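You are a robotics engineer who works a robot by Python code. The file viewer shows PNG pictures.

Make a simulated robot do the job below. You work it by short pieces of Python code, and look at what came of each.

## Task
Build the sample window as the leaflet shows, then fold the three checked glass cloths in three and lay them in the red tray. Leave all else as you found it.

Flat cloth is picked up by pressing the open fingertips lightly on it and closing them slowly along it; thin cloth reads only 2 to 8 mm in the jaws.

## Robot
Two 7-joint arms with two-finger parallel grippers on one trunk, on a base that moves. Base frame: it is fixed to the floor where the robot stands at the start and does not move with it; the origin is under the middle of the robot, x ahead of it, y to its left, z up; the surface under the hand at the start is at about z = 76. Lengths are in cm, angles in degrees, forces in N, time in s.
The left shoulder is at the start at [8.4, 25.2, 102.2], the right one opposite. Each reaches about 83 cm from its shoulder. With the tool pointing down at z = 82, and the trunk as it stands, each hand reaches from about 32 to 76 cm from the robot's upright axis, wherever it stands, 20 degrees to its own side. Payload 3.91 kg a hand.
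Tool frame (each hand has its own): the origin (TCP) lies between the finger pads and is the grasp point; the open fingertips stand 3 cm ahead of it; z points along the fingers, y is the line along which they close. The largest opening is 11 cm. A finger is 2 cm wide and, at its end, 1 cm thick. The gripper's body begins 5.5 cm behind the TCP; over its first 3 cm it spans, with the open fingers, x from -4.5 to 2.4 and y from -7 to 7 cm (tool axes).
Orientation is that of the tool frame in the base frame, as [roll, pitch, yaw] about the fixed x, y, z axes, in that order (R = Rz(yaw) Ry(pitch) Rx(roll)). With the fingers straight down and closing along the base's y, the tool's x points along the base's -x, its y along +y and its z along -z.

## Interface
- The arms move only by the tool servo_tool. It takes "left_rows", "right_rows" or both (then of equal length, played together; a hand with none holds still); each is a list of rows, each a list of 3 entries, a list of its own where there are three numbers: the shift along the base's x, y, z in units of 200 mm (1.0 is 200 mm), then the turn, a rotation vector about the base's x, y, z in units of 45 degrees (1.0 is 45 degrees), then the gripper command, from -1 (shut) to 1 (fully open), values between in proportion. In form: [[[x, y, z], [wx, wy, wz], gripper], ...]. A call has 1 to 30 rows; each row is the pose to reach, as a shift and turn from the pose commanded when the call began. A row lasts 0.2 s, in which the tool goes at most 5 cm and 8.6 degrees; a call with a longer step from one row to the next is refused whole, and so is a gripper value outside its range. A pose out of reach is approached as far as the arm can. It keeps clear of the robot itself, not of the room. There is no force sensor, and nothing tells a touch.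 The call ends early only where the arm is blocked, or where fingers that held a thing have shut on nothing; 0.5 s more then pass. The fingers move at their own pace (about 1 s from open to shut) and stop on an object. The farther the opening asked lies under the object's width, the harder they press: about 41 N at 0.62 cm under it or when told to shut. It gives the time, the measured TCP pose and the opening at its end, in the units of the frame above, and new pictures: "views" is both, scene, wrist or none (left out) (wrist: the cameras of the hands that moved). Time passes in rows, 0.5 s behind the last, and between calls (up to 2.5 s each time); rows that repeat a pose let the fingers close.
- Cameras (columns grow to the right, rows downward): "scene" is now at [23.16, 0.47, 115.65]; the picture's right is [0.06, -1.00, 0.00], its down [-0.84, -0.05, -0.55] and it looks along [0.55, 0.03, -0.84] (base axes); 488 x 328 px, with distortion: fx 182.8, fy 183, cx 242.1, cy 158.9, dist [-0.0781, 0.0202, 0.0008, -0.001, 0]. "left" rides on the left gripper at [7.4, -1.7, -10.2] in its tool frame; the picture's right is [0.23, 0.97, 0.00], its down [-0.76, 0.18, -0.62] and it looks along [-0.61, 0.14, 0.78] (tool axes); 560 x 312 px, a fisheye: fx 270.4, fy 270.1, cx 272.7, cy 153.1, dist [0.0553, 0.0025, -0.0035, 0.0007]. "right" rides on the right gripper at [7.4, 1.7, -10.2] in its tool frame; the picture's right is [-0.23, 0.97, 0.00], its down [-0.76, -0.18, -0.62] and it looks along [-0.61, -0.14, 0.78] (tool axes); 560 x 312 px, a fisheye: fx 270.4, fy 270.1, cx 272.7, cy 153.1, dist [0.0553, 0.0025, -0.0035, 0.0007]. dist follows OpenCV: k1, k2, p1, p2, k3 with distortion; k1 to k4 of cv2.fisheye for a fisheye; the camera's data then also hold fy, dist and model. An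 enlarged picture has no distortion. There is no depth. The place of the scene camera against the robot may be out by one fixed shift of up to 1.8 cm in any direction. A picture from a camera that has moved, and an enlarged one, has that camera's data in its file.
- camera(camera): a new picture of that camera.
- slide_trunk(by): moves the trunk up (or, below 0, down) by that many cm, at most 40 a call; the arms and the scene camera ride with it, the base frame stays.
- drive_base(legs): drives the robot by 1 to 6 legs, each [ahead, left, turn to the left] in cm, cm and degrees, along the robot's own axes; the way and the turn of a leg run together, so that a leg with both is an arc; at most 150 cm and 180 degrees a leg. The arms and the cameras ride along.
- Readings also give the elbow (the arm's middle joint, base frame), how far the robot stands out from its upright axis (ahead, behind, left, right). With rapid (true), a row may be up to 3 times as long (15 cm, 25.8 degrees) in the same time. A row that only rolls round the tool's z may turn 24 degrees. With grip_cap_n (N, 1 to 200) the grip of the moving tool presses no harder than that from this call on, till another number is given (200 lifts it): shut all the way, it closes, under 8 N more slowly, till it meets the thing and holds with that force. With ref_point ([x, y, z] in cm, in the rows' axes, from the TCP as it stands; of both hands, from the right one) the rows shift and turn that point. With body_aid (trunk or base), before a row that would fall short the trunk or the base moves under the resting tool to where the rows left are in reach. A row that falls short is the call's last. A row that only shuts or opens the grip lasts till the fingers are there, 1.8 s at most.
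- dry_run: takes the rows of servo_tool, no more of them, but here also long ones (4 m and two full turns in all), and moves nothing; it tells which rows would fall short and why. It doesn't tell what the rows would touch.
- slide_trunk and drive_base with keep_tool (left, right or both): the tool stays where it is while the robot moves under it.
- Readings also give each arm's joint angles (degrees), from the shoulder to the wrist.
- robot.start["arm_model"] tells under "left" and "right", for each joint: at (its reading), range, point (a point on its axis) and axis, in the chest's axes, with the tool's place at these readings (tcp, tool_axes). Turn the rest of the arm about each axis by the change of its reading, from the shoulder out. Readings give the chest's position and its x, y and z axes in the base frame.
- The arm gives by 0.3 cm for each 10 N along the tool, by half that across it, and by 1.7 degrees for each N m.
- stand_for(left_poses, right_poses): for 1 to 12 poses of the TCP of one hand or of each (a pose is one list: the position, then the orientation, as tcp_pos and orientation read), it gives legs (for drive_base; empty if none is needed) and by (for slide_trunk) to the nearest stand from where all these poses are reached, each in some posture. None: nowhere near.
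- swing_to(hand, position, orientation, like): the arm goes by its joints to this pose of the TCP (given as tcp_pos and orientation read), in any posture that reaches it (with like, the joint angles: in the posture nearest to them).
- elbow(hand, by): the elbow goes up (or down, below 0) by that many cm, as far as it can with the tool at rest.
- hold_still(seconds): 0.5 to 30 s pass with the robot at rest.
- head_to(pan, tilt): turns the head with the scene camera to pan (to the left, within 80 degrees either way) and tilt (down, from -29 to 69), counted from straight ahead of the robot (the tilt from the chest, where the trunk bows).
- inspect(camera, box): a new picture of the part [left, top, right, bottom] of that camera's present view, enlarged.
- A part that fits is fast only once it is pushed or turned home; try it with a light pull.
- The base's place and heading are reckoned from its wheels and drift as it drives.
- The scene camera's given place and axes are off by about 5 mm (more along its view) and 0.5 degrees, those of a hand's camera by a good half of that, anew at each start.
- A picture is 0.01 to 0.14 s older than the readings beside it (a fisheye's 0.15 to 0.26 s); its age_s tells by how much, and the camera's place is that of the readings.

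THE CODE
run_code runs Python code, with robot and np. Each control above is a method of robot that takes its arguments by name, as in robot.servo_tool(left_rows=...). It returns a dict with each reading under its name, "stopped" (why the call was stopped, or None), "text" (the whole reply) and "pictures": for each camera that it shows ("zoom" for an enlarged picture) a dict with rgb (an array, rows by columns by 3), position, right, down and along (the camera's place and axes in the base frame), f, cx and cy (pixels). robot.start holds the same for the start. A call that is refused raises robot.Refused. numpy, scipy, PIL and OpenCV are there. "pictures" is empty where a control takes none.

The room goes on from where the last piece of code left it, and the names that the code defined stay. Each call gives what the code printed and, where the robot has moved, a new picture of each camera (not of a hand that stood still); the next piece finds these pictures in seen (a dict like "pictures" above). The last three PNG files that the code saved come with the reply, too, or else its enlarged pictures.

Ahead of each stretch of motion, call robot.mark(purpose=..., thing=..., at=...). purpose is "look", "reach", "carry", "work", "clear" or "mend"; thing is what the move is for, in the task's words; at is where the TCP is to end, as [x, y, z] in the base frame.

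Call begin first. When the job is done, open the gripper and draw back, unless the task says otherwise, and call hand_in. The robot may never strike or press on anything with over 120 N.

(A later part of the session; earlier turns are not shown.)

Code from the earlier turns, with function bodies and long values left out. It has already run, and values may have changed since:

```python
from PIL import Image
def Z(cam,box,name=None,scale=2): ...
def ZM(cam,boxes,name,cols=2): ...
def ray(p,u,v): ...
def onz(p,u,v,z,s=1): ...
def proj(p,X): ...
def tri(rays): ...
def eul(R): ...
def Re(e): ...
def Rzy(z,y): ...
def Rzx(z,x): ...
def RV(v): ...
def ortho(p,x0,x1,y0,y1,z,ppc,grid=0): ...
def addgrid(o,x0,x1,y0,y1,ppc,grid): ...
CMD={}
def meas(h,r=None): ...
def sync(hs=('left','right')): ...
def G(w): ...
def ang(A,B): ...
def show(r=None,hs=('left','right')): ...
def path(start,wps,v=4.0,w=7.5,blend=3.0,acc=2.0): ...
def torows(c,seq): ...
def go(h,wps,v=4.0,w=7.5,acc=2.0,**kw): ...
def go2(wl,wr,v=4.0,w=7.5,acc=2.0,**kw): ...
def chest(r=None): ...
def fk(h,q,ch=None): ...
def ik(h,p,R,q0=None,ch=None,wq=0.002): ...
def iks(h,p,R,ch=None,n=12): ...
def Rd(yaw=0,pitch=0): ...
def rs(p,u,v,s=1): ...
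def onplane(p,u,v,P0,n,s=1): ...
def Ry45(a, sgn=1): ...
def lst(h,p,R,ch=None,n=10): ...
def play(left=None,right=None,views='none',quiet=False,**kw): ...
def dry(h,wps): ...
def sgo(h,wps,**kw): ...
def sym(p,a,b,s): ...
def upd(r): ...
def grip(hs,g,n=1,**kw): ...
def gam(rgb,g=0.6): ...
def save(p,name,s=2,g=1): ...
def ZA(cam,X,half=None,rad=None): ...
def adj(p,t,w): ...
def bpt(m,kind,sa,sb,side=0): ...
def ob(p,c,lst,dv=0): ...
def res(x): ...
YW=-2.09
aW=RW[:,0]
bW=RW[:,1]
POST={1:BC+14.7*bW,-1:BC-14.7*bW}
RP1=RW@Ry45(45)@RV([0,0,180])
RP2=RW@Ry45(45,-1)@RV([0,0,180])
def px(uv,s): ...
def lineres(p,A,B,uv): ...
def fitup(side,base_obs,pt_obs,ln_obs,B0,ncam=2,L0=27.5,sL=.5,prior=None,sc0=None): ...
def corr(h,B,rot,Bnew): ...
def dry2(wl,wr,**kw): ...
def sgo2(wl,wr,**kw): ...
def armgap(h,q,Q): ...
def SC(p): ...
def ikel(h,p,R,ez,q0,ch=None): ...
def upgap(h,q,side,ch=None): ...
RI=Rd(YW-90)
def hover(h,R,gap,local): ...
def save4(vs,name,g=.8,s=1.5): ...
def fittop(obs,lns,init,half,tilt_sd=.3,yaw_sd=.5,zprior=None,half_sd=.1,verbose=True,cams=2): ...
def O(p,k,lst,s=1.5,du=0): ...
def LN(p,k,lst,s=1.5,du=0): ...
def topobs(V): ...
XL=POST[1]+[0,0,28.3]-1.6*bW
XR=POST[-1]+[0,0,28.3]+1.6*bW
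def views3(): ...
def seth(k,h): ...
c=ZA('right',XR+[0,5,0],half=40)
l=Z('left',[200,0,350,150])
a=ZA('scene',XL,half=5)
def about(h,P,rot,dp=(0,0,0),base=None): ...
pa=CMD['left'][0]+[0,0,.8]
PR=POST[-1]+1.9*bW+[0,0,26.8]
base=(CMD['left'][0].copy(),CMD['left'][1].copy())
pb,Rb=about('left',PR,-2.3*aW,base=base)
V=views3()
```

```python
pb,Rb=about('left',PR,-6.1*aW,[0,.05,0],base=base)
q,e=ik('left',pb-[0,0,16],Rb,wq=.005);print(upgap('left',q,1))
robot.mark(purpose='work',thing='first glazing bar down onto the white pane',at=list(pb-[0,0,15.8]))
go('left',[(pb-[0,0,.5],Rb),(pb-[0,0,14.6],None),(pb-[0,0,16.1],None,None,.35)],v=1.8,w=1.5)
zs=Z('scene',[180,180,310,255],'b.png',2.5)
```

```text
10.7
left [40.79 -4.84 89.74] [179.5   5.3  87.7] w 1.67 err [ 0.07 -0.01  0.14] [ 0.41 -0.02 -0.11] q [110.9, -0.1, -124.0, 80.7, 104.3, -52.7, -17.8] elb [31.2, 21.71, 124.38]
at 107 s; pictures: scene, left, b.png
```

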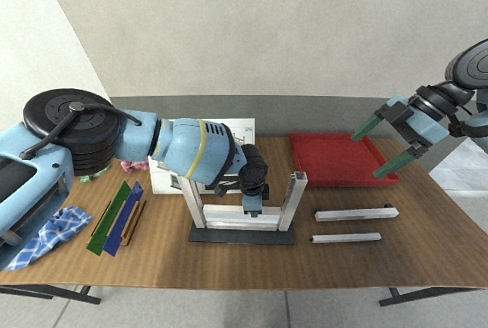

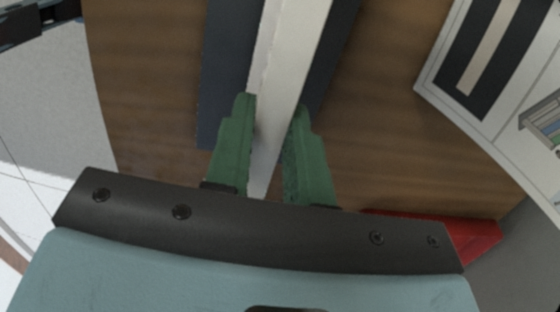

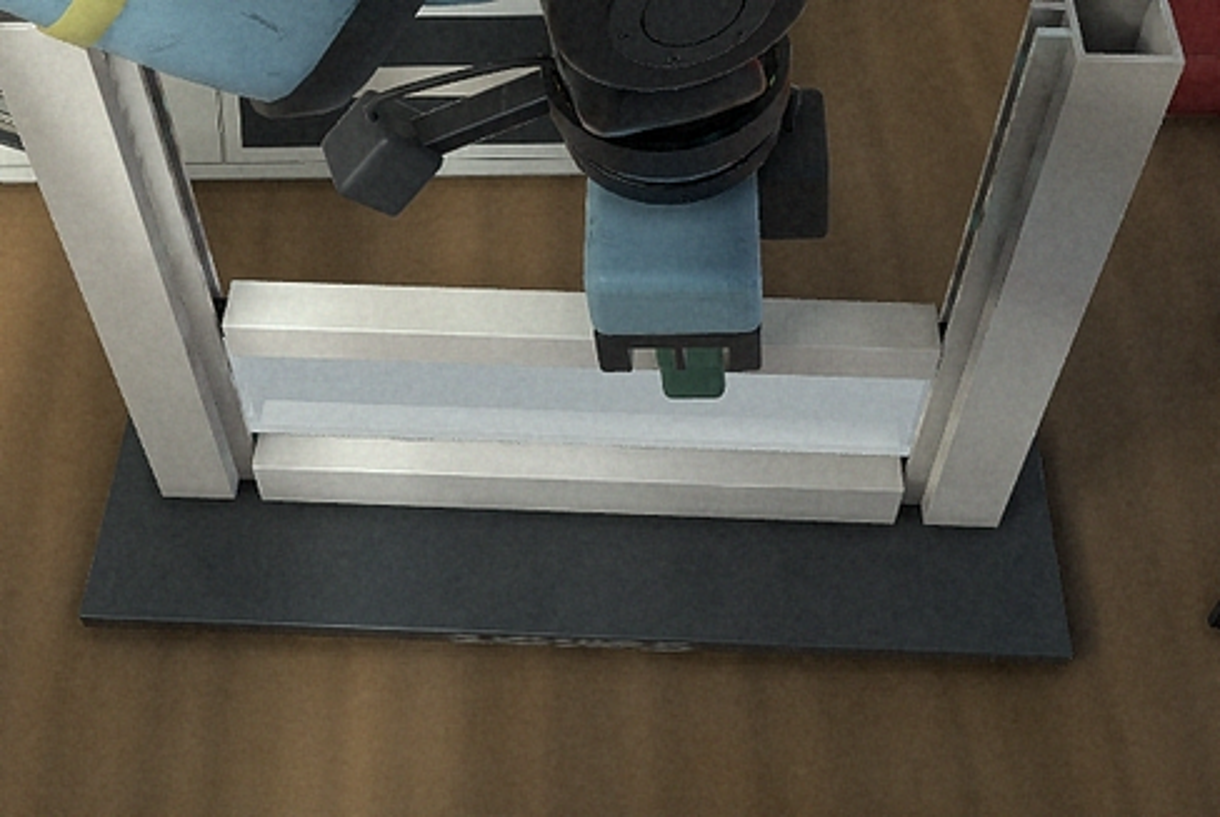

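```python
robot.mark(purpose='clear',thing='first glazing bar',at=[40.8,-4.8,111])
p2=CMD['left'][0]+[0,0,.15]
play(left=[(p2,CMD['left'][1],G(4))],quiet=True)
PW=np.array([42.8,40.25,83.6]);RWp=Rd(-0.3)
robot.mark(purpose='reach',thing='blue pane in the rack',at=list(PW))
wl=[(p2+[0,0,6],None,G(4),.7),(p2+[0,0,21],RI,G(3.5)),([40,14,114],Rd(-60),G(3)),([41,36,108],Rd(-10),G(3)),(PW+[0,0,8],RWp,G(2.8))]
wr=[([47,-31,115],RV([0,0,8])@RV([-10,0,0])@RP1,1)]
sgo2(wl,wr)
zl=Z('left',[190,0,360,190],None)
Image.fromarray(ortho(zl,35,57,34,50,84.0,45,1)).save('a.png')
```

```text
left [42.86 40.26 91.54] [179.8   0.1 179.6] w 2.77 err [ 0.06  0.01 -0.06] [ 0.2 -0.1 -0.1] q [114.4, 58.4, -124.9, 91.0, 94.8, -63.1, 29.6] elb [17.5, 51.29, 124.2]
right [ 46.97 -30.98 115.05] [-179.5   34.9  -83.7] w 10.75 err [-0.03  0.02  0.05] [-0.1  -0.06  0.07] q [85.9, 47.3, -43.1, 79.5, 103.7, -104.6, -61.6] elb [21.4, -49.2, 116.92]
at 113 s; pictures: scene, right, left, a.png
```

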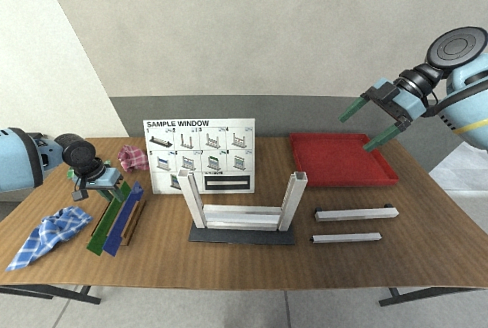

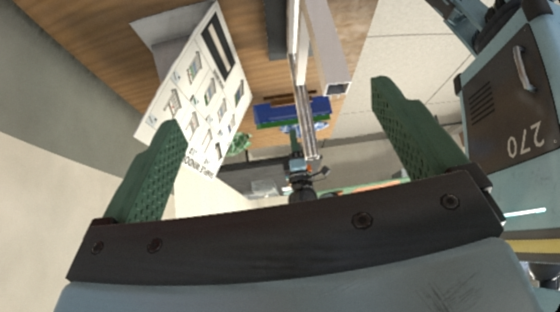

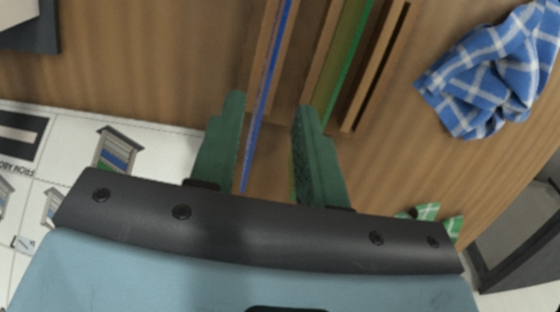

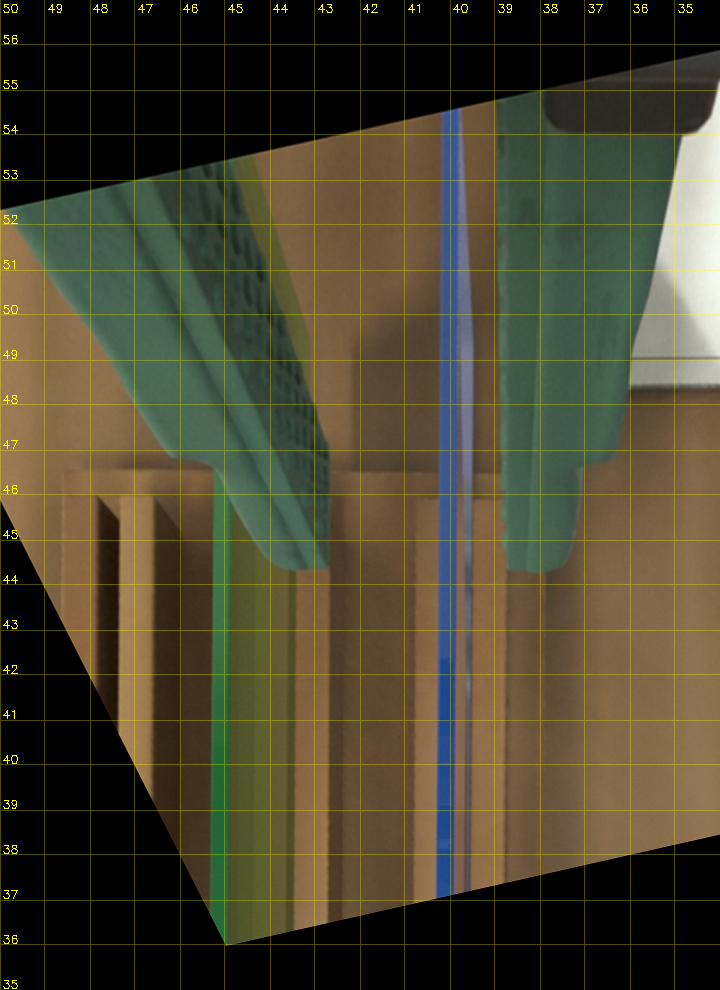

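```python
PW=np.array([42.8,40.08,83.6]);RWp=Rd(-0.35)
robot.mark(purpose='reach',thing='blue pane',at=list(PW))
sgo('left',[(PW,RWp,G(2.4))],v=2.2,quiet=True)
grip(['left'],-1)
RI3=Re([179.4,-0.25,87.75]);hv=np.array([40.8,-2.68,112.2])
def carry_pane(PW,hv,R):
    wl=[(PW+[0,0,4],None,None,.5),(PW+[0,0,12],None),([40,36,113],Rd(-50)),([40,18,116],R),(hv+[0,4,2],R),(hv,R,None,.6)]
    return sgo('left',wl)
robot.mark(purpose='carry',thing='blue pane over the grooves',at=list(hv))
carry_pane(PW,hv,RI3)
def views3():
    return ZA('scene',XL,half=9),ZA('scene',XR,half=9),ZA('right',XR,half=25),ZA('right',XL,half=20)
V=views3();save4(V[:2],'a.png',1,1.5);save4(V[2:],'b.png',1,1.5)
```

```text
left [42.77 40.15 83.54] [-179.9    0.1  179.5] w 0.38 err [-0.03  0.07 -0.06] [-0.1  -0.1  -0.15] q [103.0, 54.1, -123.9, 83.8, 93.0, -54.3, 28.6] elb [19.42, 49.8, 120.3]
left [ 40.85  -2.65 112.14] [179.4  -0.1  87.7] w 0.34 err [ 0.05  0.03 -0.06] [-0.15  0.01 -0.05] q [126.3, 7.7, -103.3, 85.2, 111.5, -82.1, -18.7] elb [29.29, 25.82, 134.22]
at 121 s; pictures: scene, left, a.png, b.png
```

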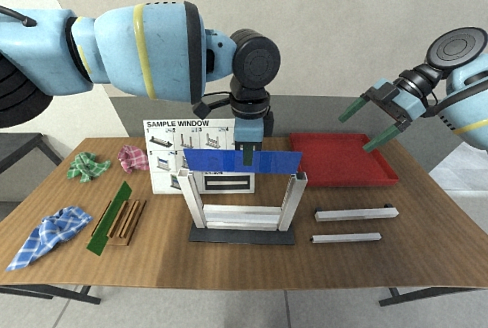

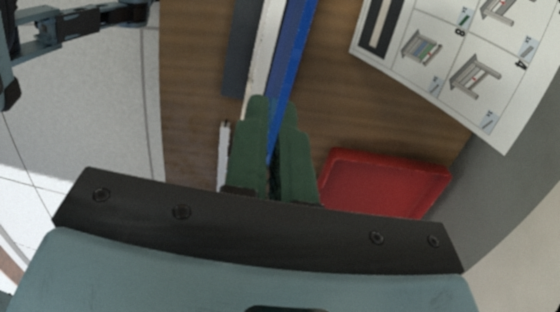

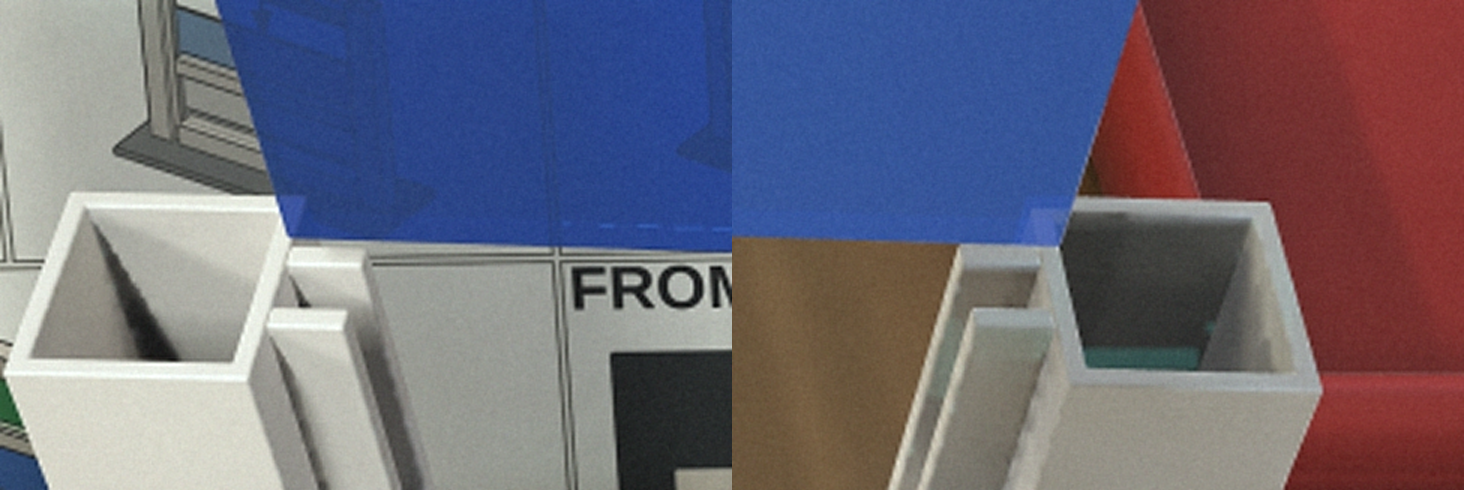

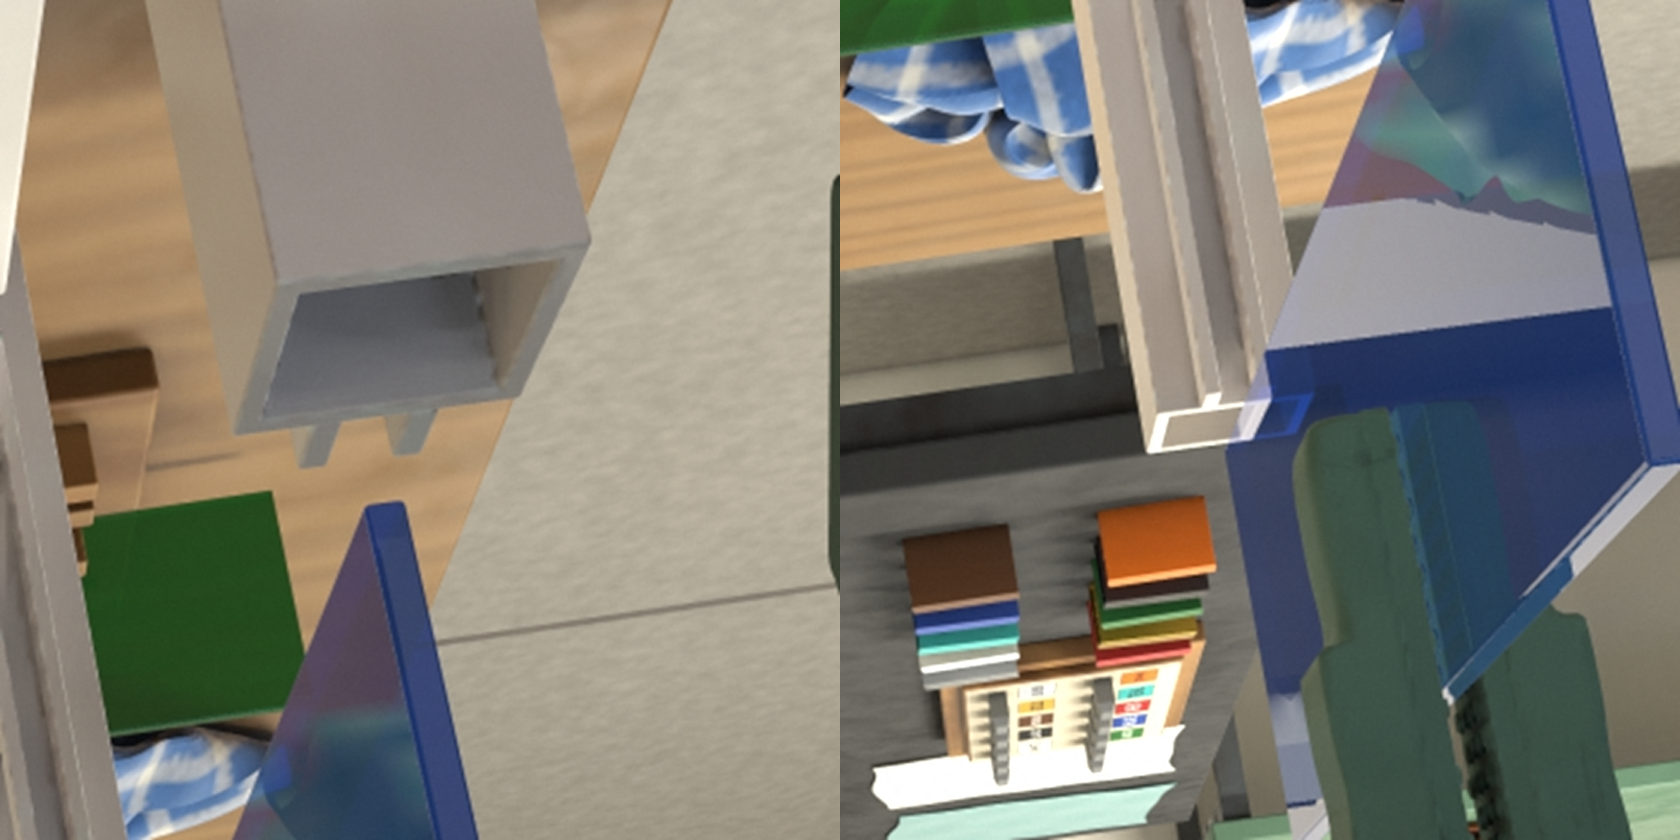

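```python
def topobs(V):
    o=O(V[0],0,[(('U',1,-1.4,1.4),(6,374)),(('U',1,-1.4,-1.4),(249,379)),(('U',1,1.4,1.4),(72,192)),(('U',1,-.6,-2.37),(345,325)),(('U',1,-.35,-2.37),(348,309)),(('U',1,.35,-2.37),(362,263))])
    o+=O(V[1],0,[(('U',-1,-1.4,1.4),(1322,390)),(('U',-1,-1.4,-1.4),(1071,385)),(('U',-1,1.4,1.4),(1269,202)),(('U',-1,-.6,-2.37),(975,326)),(('U',-1,-.35,-2.37),(972,309)),(('U',-1,.35,-2.37),(960,263))],du=732)
    o+=O(V[2],1,[(('U',-1,1.4,1.4),(279,283)),(('U',-1,-1.4,1.4),(591,241)),(('U',-1,-1.4,-1.4),(519,396)),(('U',-1,1.4,-1.4),(237,434)),(('U',-1,.6,-2.37),(300,467)),(('U',-1,.35,-2.37),(325,464)),(('U',-1,-.35,-2.37),(395,455)),(('U',-1,-.6,-2.37),(420,452))])
    o+=O(V[3],1,[(('U',1,1.4,-1.4),(1158,411)),(('U',1,1.4,1.4),(1149,452)),(('U',1,.6,-2.37),(1208,394)),(('U',1,.35,-2.37),(1221,392))],du=840)
    return o
obs=topobs(V)+O(V[0],0,[(('P',1,-.2,0,0),(288,238))])+O(V[1],0,[(('P',-1,-.2,0,0),(1060,246))],du=732)+O(V[2],1,[(('P',-1,.2,0,0),(365,507)),(('P',-1,-.2,0,0),(403,501))])+O(V[3],1,[(('P',1,.2,0,0),(1226,450))],du=840)
lns=LN(V[0],0,[(('P',1,-.2,0,0),('P',1,-.2,0,7),(215,0))])+LN(V[1],0,[(('P',-1,-.2,0,0),('P',-1,-.2,0,7),(1138,0))],du=732)+LN(V[2],1,[(('P',-1,-.2,0,0),('P',-1,-.2,0,7),(480,839))])+LN(V[3],1,[(('P',-1,.2,0,0),('P',-1,.2,0,7),(1650,463))],du=840)
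Ce,mid,rot=fittop(obs,lns,[0,0,.9],13.18,tilt_sd=.6,yaw_sd=.8)
```

```text
tops [0.07 0.16 0.81] [ 0.07 -0.13  0.17] span 29.68 | part off [ 0.12 -0.13  0.92] rot [ 0.01 -0.42 -0.19] half 13.2
ends off: left [ 0.14 -0.37  0.92] right [0.09 0.11 0.91]
res [-0.7 -0.6 -1.6 -0.9 -0.9  0.3  0.6  0.6  1.7  0.3  1.1  0.8 -0.1  0.5
  0.5 -0.7  0.3  0.7 -0.5  0.3 -0.8  0.3  0.9 -0.2  0.1 -0.4 -1.  -0.4
  0.2 -0.8 -0.6 -0.7  1.   1.1  0.6  0.9 -0.2  0.7 -0.5  0.5  0.3  1.6
  0.2 -0.  -0.9 -0.6 -0.2 -0.5  0.6 -0.6 -0.7 -1.1 -0.4 -0.5  1.3 -0.3
  0.4 -0.3 -0.6  0.1 -0.2  0.4] cams [ 0.26 -0.93  0.25  0.1  -0.06  0.15 -0.16 -0.34 -0.18  0.61 -0.05  0.06]
at 121 s; pictures: none, as the robot has not moved
```

```python
pn,Rn=corr('left',Ce,rot*[0,0,0],mid+[0,0,.35])
robot.mark(purpose='carry',thing='blue pane into the grooves',at=list(pn))
go('left',[(pn,Rn)],v=1.0)
V=views3();save4(V[:2],'a.png',1,1.5);save4(V[2:],'b.png',1,1.5)
```

```text
left [ 40.68  -2.51 111.53] [179.5  -0.1  87.7] w 0.34 err [ 0.    0.04 -0.1 ] [-0.15  0.11 -0.05] q [125.8, 8.1, -103.5, 86.0, 110.9, -81.6, -18.3] elb [29.41, 26.09, 133.91]
at 122 s; pictures: scene, left, a.png, b.png
```

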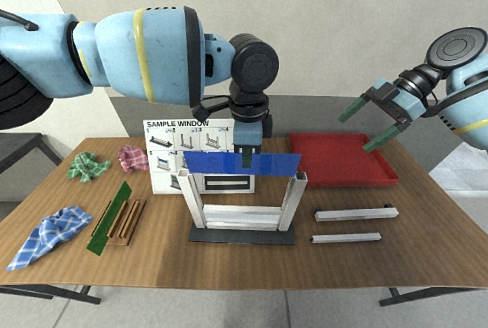

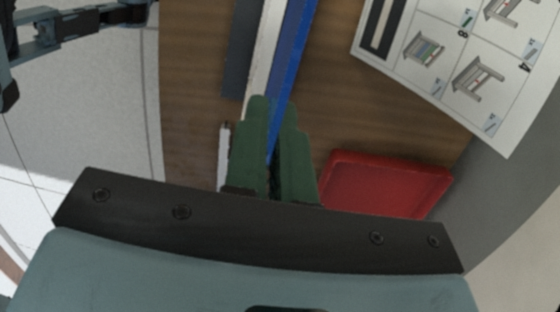

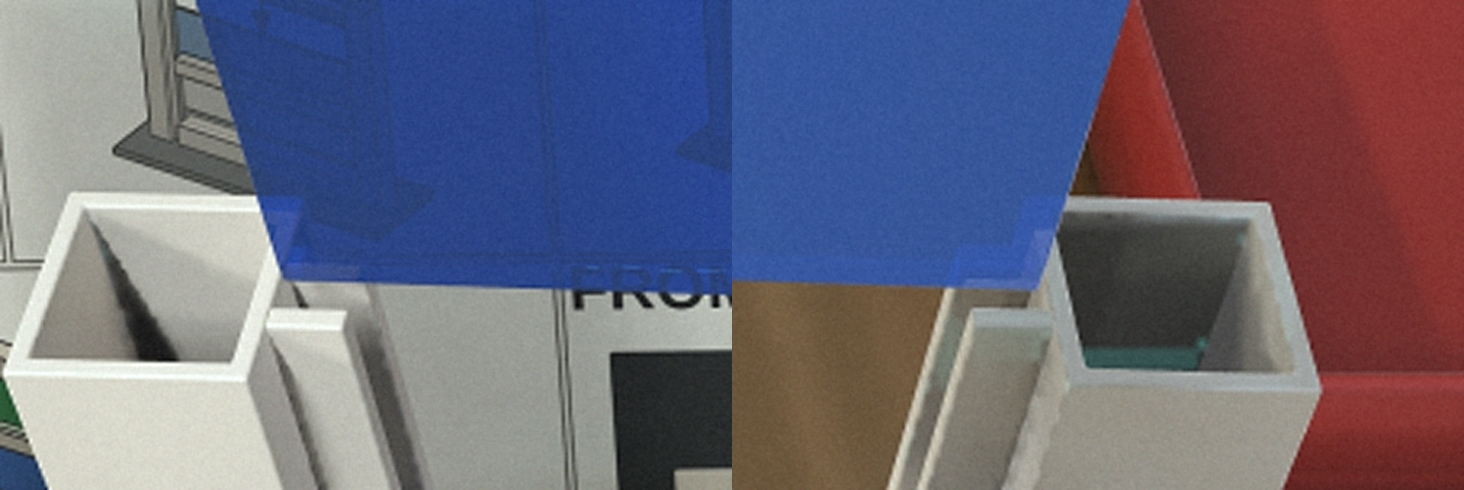

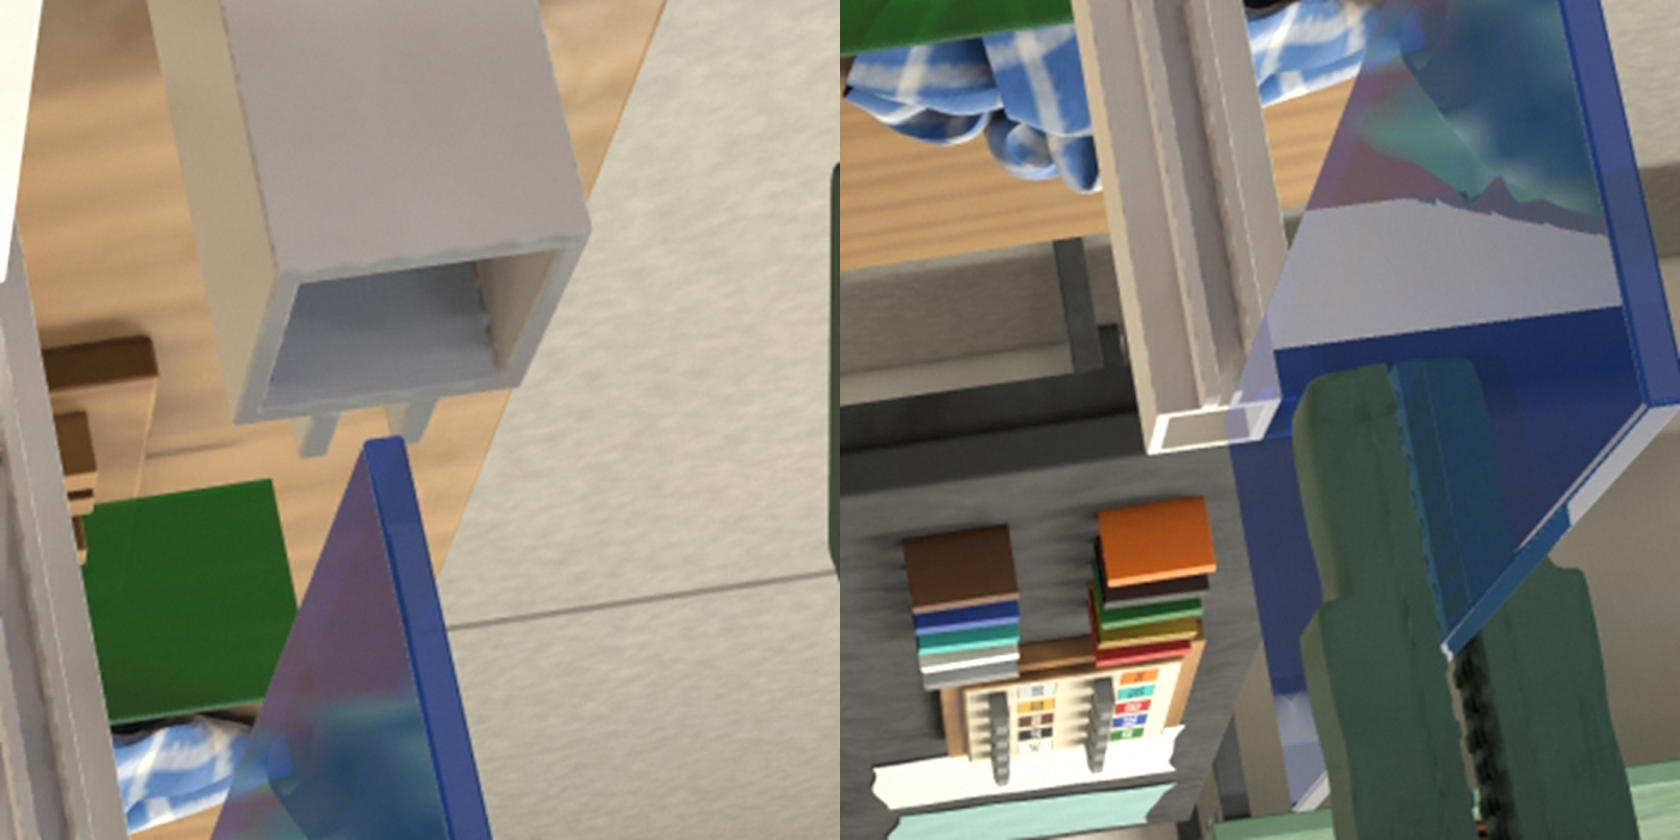

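```python
obs=[(p,k,key,uv-([0,11/1.5] if p is V[2] else np.zeros(2))) for p,k,key,uv in topobs(V)]+O(V[0],0,[(('P',1,-.2,0,0),(283,279))])+O(V[1],0,[(('P',-1,-.2,0,0),(1036,290))],du=732)+O(V[2],1,[(('P',-1,.2,0,0),(363,441)),(('P',-1,-.2,0,0),(402,436))])+O(V[3],1,[(('P',1,.2,0,0),(1225,424))],du=840)
lns=LN(V[0],0,[(('P',1,-.2,0,0),('P',1,-.2,0,7),(197,0))])+LN(V[1],0,[(('P',-1,-.2,0,0),('P',-1,-.2,0,7),(1130,0))],du=732)+LN(V[2],1,[(('P',-1,-.2,0,0),('P',-1,-.2,0,7),(492,839))])
Ce,mid,rot=fittop(obs,lns,[0,0,.3],13.18,tilt_sd=.6,yaw_sd=.8)
```

```text
tops [0.07 0.15 0.78] [ 0.08 -0.12  0.18] span 29.68 | part off [-0.    0.02  0.31] rot [ 0.22 -0.23 -0.22] half 13.2
ends off: left [ 0.02 -0.21  0.36] right [-0.04  0.26  0.26]
res [-0.7 -0.4 -1.6 -0.7 -0.8  0.5  0.6  0.8  1.8  0.5  1.1  1.  -0.1  0.4
  0.5 -0.8  0.3  0.5 -0.6  0.2 -0.9  0.2  0.8 -0.3  0.2 -0.5 -1.  -0.3
  0.3 -0.8 -0.5 -0.9  1.   0.9  0.7  0.7 -0.2  0.6 -0.5  0.4  0.1  1.9
 -0.1  0.3 -1.1 -0.2 -0.4 -0.2  0.1 -1.5 -0.1 -0.2 -0.2 -0.   0.5 -0.3
  1.3 -1.7 -0.4 -0.1  0.2] cams [ 0.26 -0.93  0.24  0.11 -0.05  0.15 -0.18 -0.32 -0.15  0.59 -0.12  0.07]
at 122 s; pictures: none, as the robot has not moved
```

```python
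p0=CMD['left'][0].copy();HVP=p0.copy()
robot.mark(purpose='work',thing='blue pane down the grooves',at=list(p0-[0,0,16.5]))
def enter(h,depth=1.3):
    p0=CMD[h][0].copy();go(h,[(p0-[0,0,depth],None)],v=.45,acc=1)
    p,R=meas(h);return p[2]-CMD[h][0][2]<.12 and ang(R,CMD[h][1])<.6
ok=enter('left');print(ok)
V=views3();save4(V[:2],'a.png',1,1.5)
if ok:
    D=0.31+104.8-88.65
    go('left',[(p0+[0.05,0,-D+1.2],None),(p0+[0.05,0,-D-.2],None,None,.35)],v=1.8)
    zs=Z('scene',[180,170,310,255],'b.png',2.5)
```

```text
left [ 40.74  -2.53 110.3 ] [179.4  -0.2  87.7] w 0.34 err [ 0.06  0.02 -0.03] [-0.05  0.   -0.05] q [124.7, 7.9, -104.1, 86.3, 109.8, -80.6, -17.9] elb [29.61, 26.0, 133.3]
True
left [40.73 -2.52 95.12] [179.4  -0.3  87.5] w 0.34 err [0.   0.03 0.15] [ 0.05 -0.   -0.25] q [111.2, 5.2, -113.9, 85.1, 98.3, -67.6, -15.4] elb [31.2, 24.51, 125.4]
at 126 s; pictures: scene, left, a.png, b.png
```

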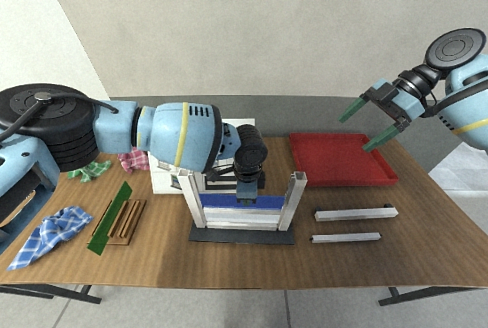

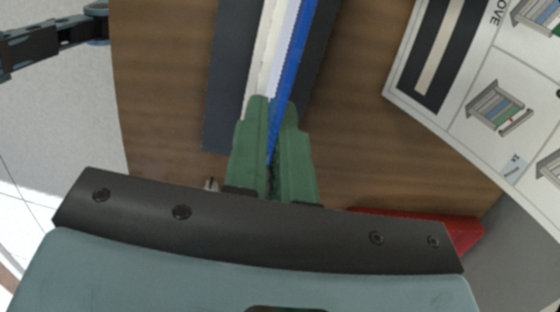

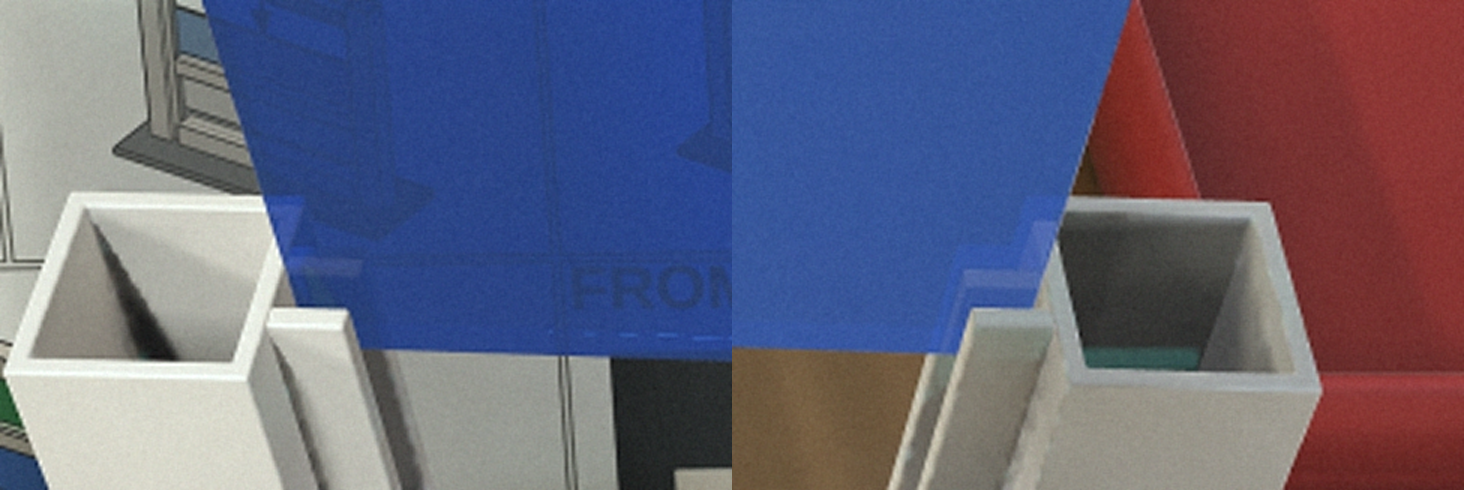

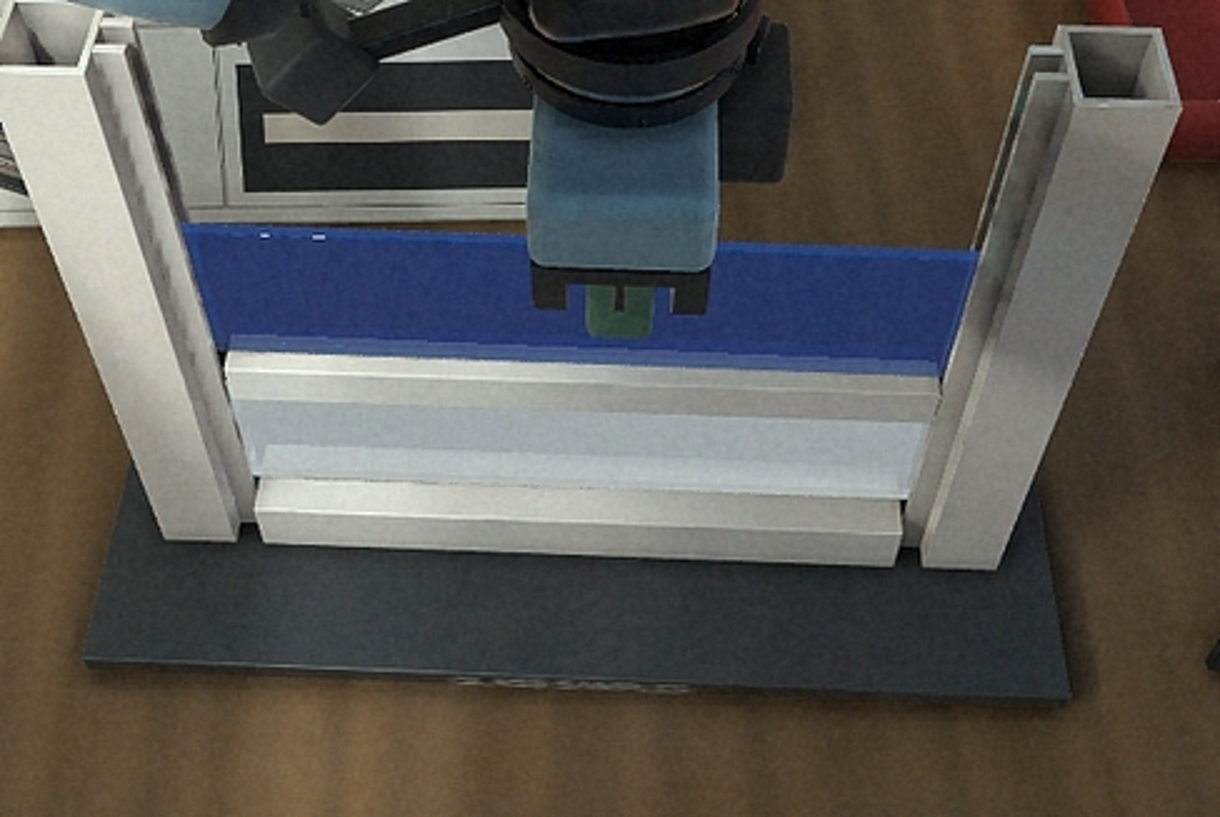

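```python
robot.mark(purpose='clear',thing='blue pane',at=[47,28,115])
p2=CMD['left'][0]+[0,0,.15]
play(left=[(p2,CMD['left'][1],G(3))],quiet=True)
zs=Z('scene',[300,195,408,255],None);zs_=SC(zs)
Image.fromarray(np.vstack([ortho(zs_,30,50,-60,-20,77.8,32,1),ortho(zs_,38,50,-60,-20,78.6,32,1)])).save('a.png')
```

```text
at 127 s; pictures: scene, left, a.png
```

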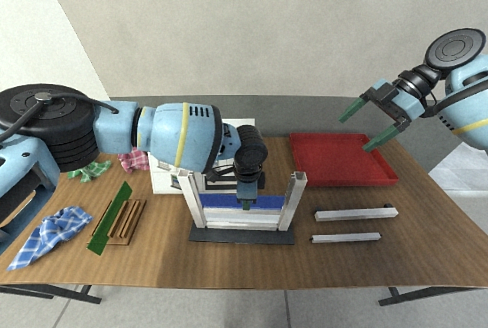

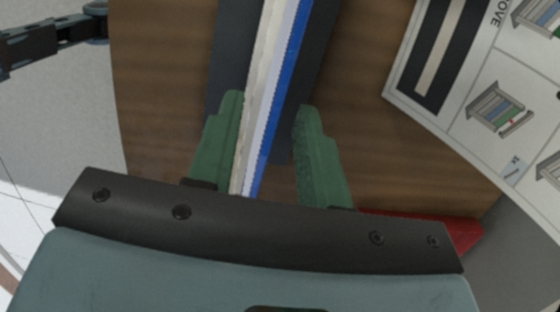

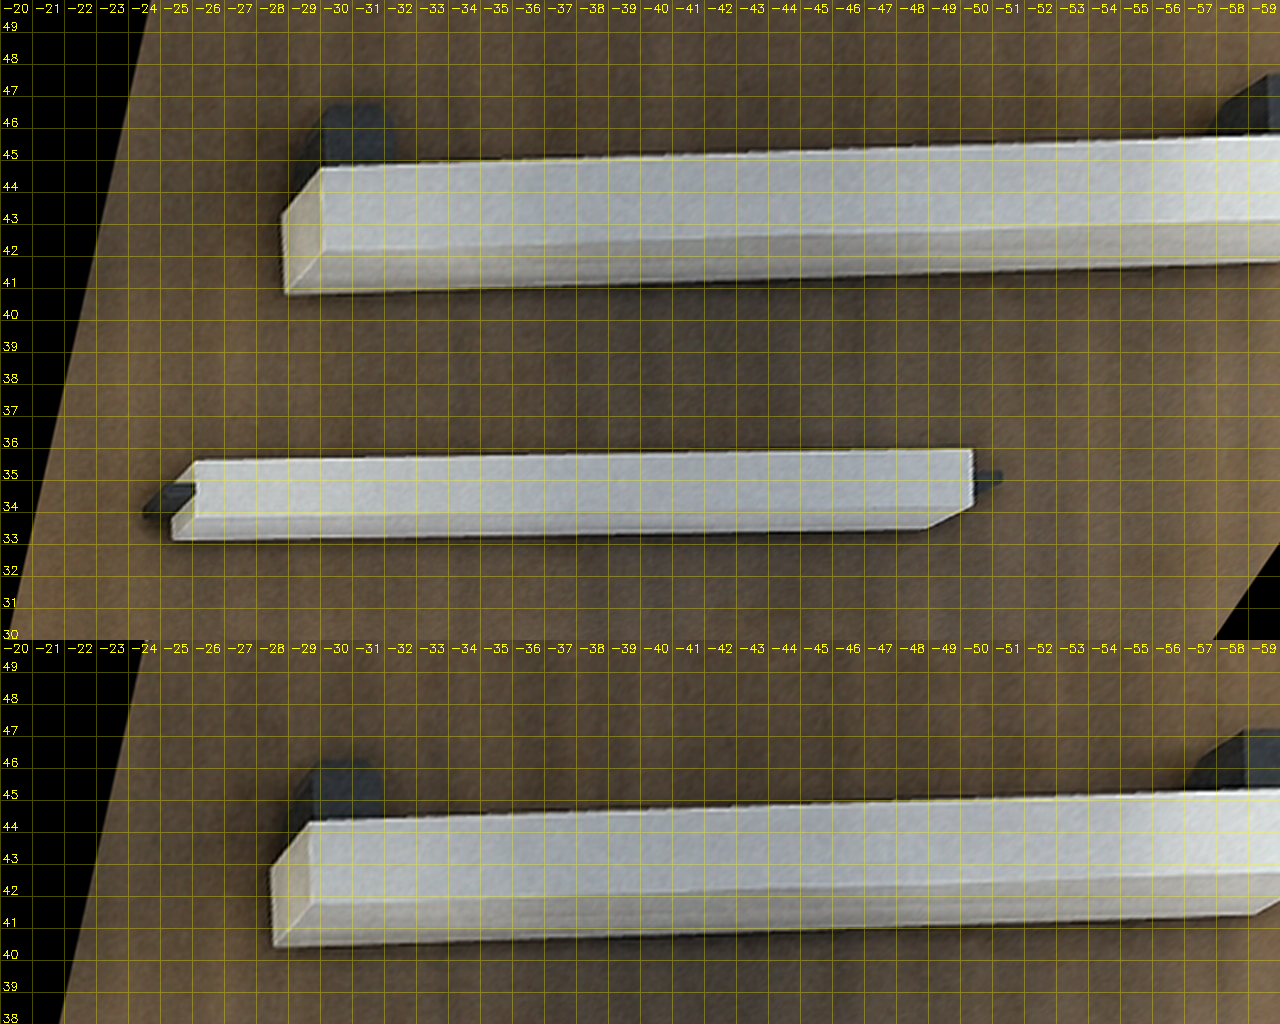

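```python
RB2=Rd(90.95);PB2=np.array([34.9,-38.25,79.0])
RLo=RV([0,0,-12])@RV([10,0,0])@RP2;PLo=np.array([48,28,115])
wl=[(p2+[0,0,6],None,G(3),.7),(p2+[0,0,17],None,G(4)),([44,12,115],RV([0,0,-5])@RV([25,0,0])@RP2,G(8)),(PLo,RLo,1)]
wr=[([38,-37,100],RB2,G(5)),(PB2+[0,0,7],RB2,G(4))]
robot.mark(purpose='reach',thing='second glazing bar',at=list(PB2))
sgo2(wl,wr)
zr=Z('right',[170,0,380,200],None)
Image.fromarray(ortho(zr,29,41,-46,-22,77.8,50,1)).save('a.png')
```

```text
left [ 48.01  28.03 114.94] [-179.5   34.9   76.4] w 10.94 err [ 0.01  0.03 -0.06] [0.11 0.02 0.17] q [114.1, 49.4, -91.6, 72.0, 128.5, -91.1, -78.5] elb [21.51, 47.58, 126.51]
right [ 34.86 -38.24  86.01] [179.9  -0.2 -88.8] w 3.99 err [-0.04  0.01  0.01] [-0.2   0.1   0.25] q [55.8, 64.7, -60.6, 107.3, 66.7, -80.7, -51.9] elb [9.8, -55.11, 111.2]
at 130 s; pictures: scene, right, left, a.png
```

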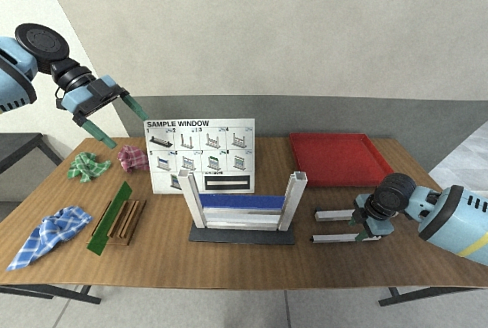

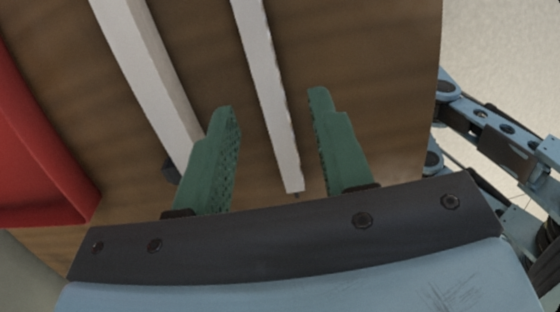

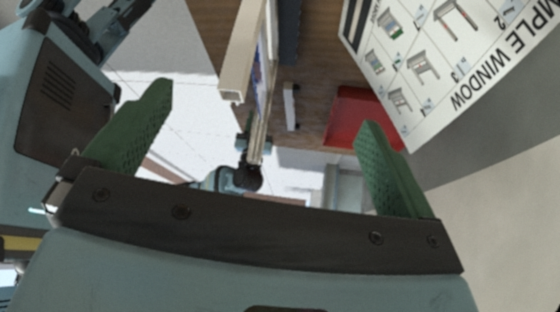

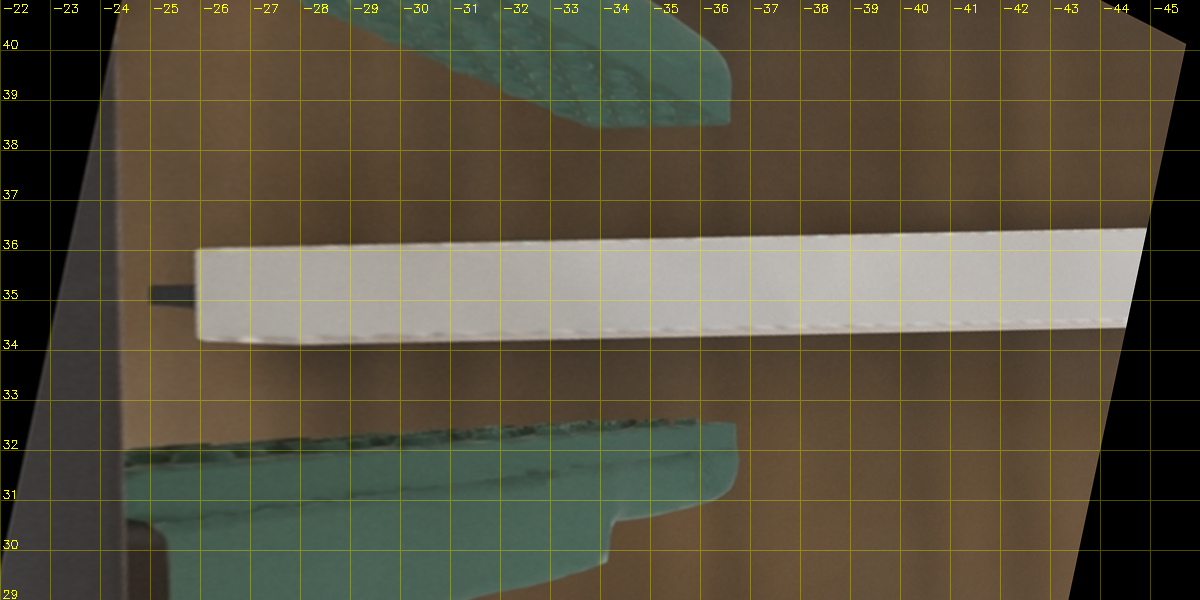

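```python
RB2=Rd(91.2);PB2=np.array([35.36,-38.1,79.1])
sgo('right',[(PB2,RB2,G(3.4))],v=2,quiet=True)
grip(['right'],-1)
RI4=Rd(90+YW);hv=np.array([40.1,-1.55,104.8+1.0+3.15])
wr=[(PB2+[0,0,4],None,None,.5),(PB2+[0,0,27],None),([38,-30,112],RI4),(hv+[0,-5,2.5],RI4),(hv,RI4,None,.6)]
robot.mark(purpose='carry',thing='second glazing bar over the grooves',at=list(hv))
sgo('right',wr)
def views3(o):
    n,f=(XR,XL) if o=='right' else (XL,XR)
    return ZA('scene',XL,half=9),ZA('scene',XR,half=9),ZA(o,n,half=25),ZA(o,f,half=20)
V=views3('left');save4(V[:2],'a.png',1,1.5);save4(V[2:],'b.png',1,1.5)
```

```text
right [ 35.29 -38.05  79.08] [-179.7   -0.1  -88.7] w 1.71 err [-0.07  0.05 -0.02] [-0.09 -0.3   0.1 ] q [51.4, 59.3, -63.0, 98.6, 61.3, -73.5, -54.2] elb [10.42, -53.39, 108.1]
right [ 40.1   -1.53 108.94] [179.9   0.2 -92.1] w 1.67 err [ 0.    0.02 -0.01] [ 0.2   0.09 -0.01] q [106.5, 13.2, -83.2, 91.2, 91.8, -96.9, -9.8] elb [30.91, -30.82, 123.98]
at 137 s; pictures: scene, right, a.png, b.png
```

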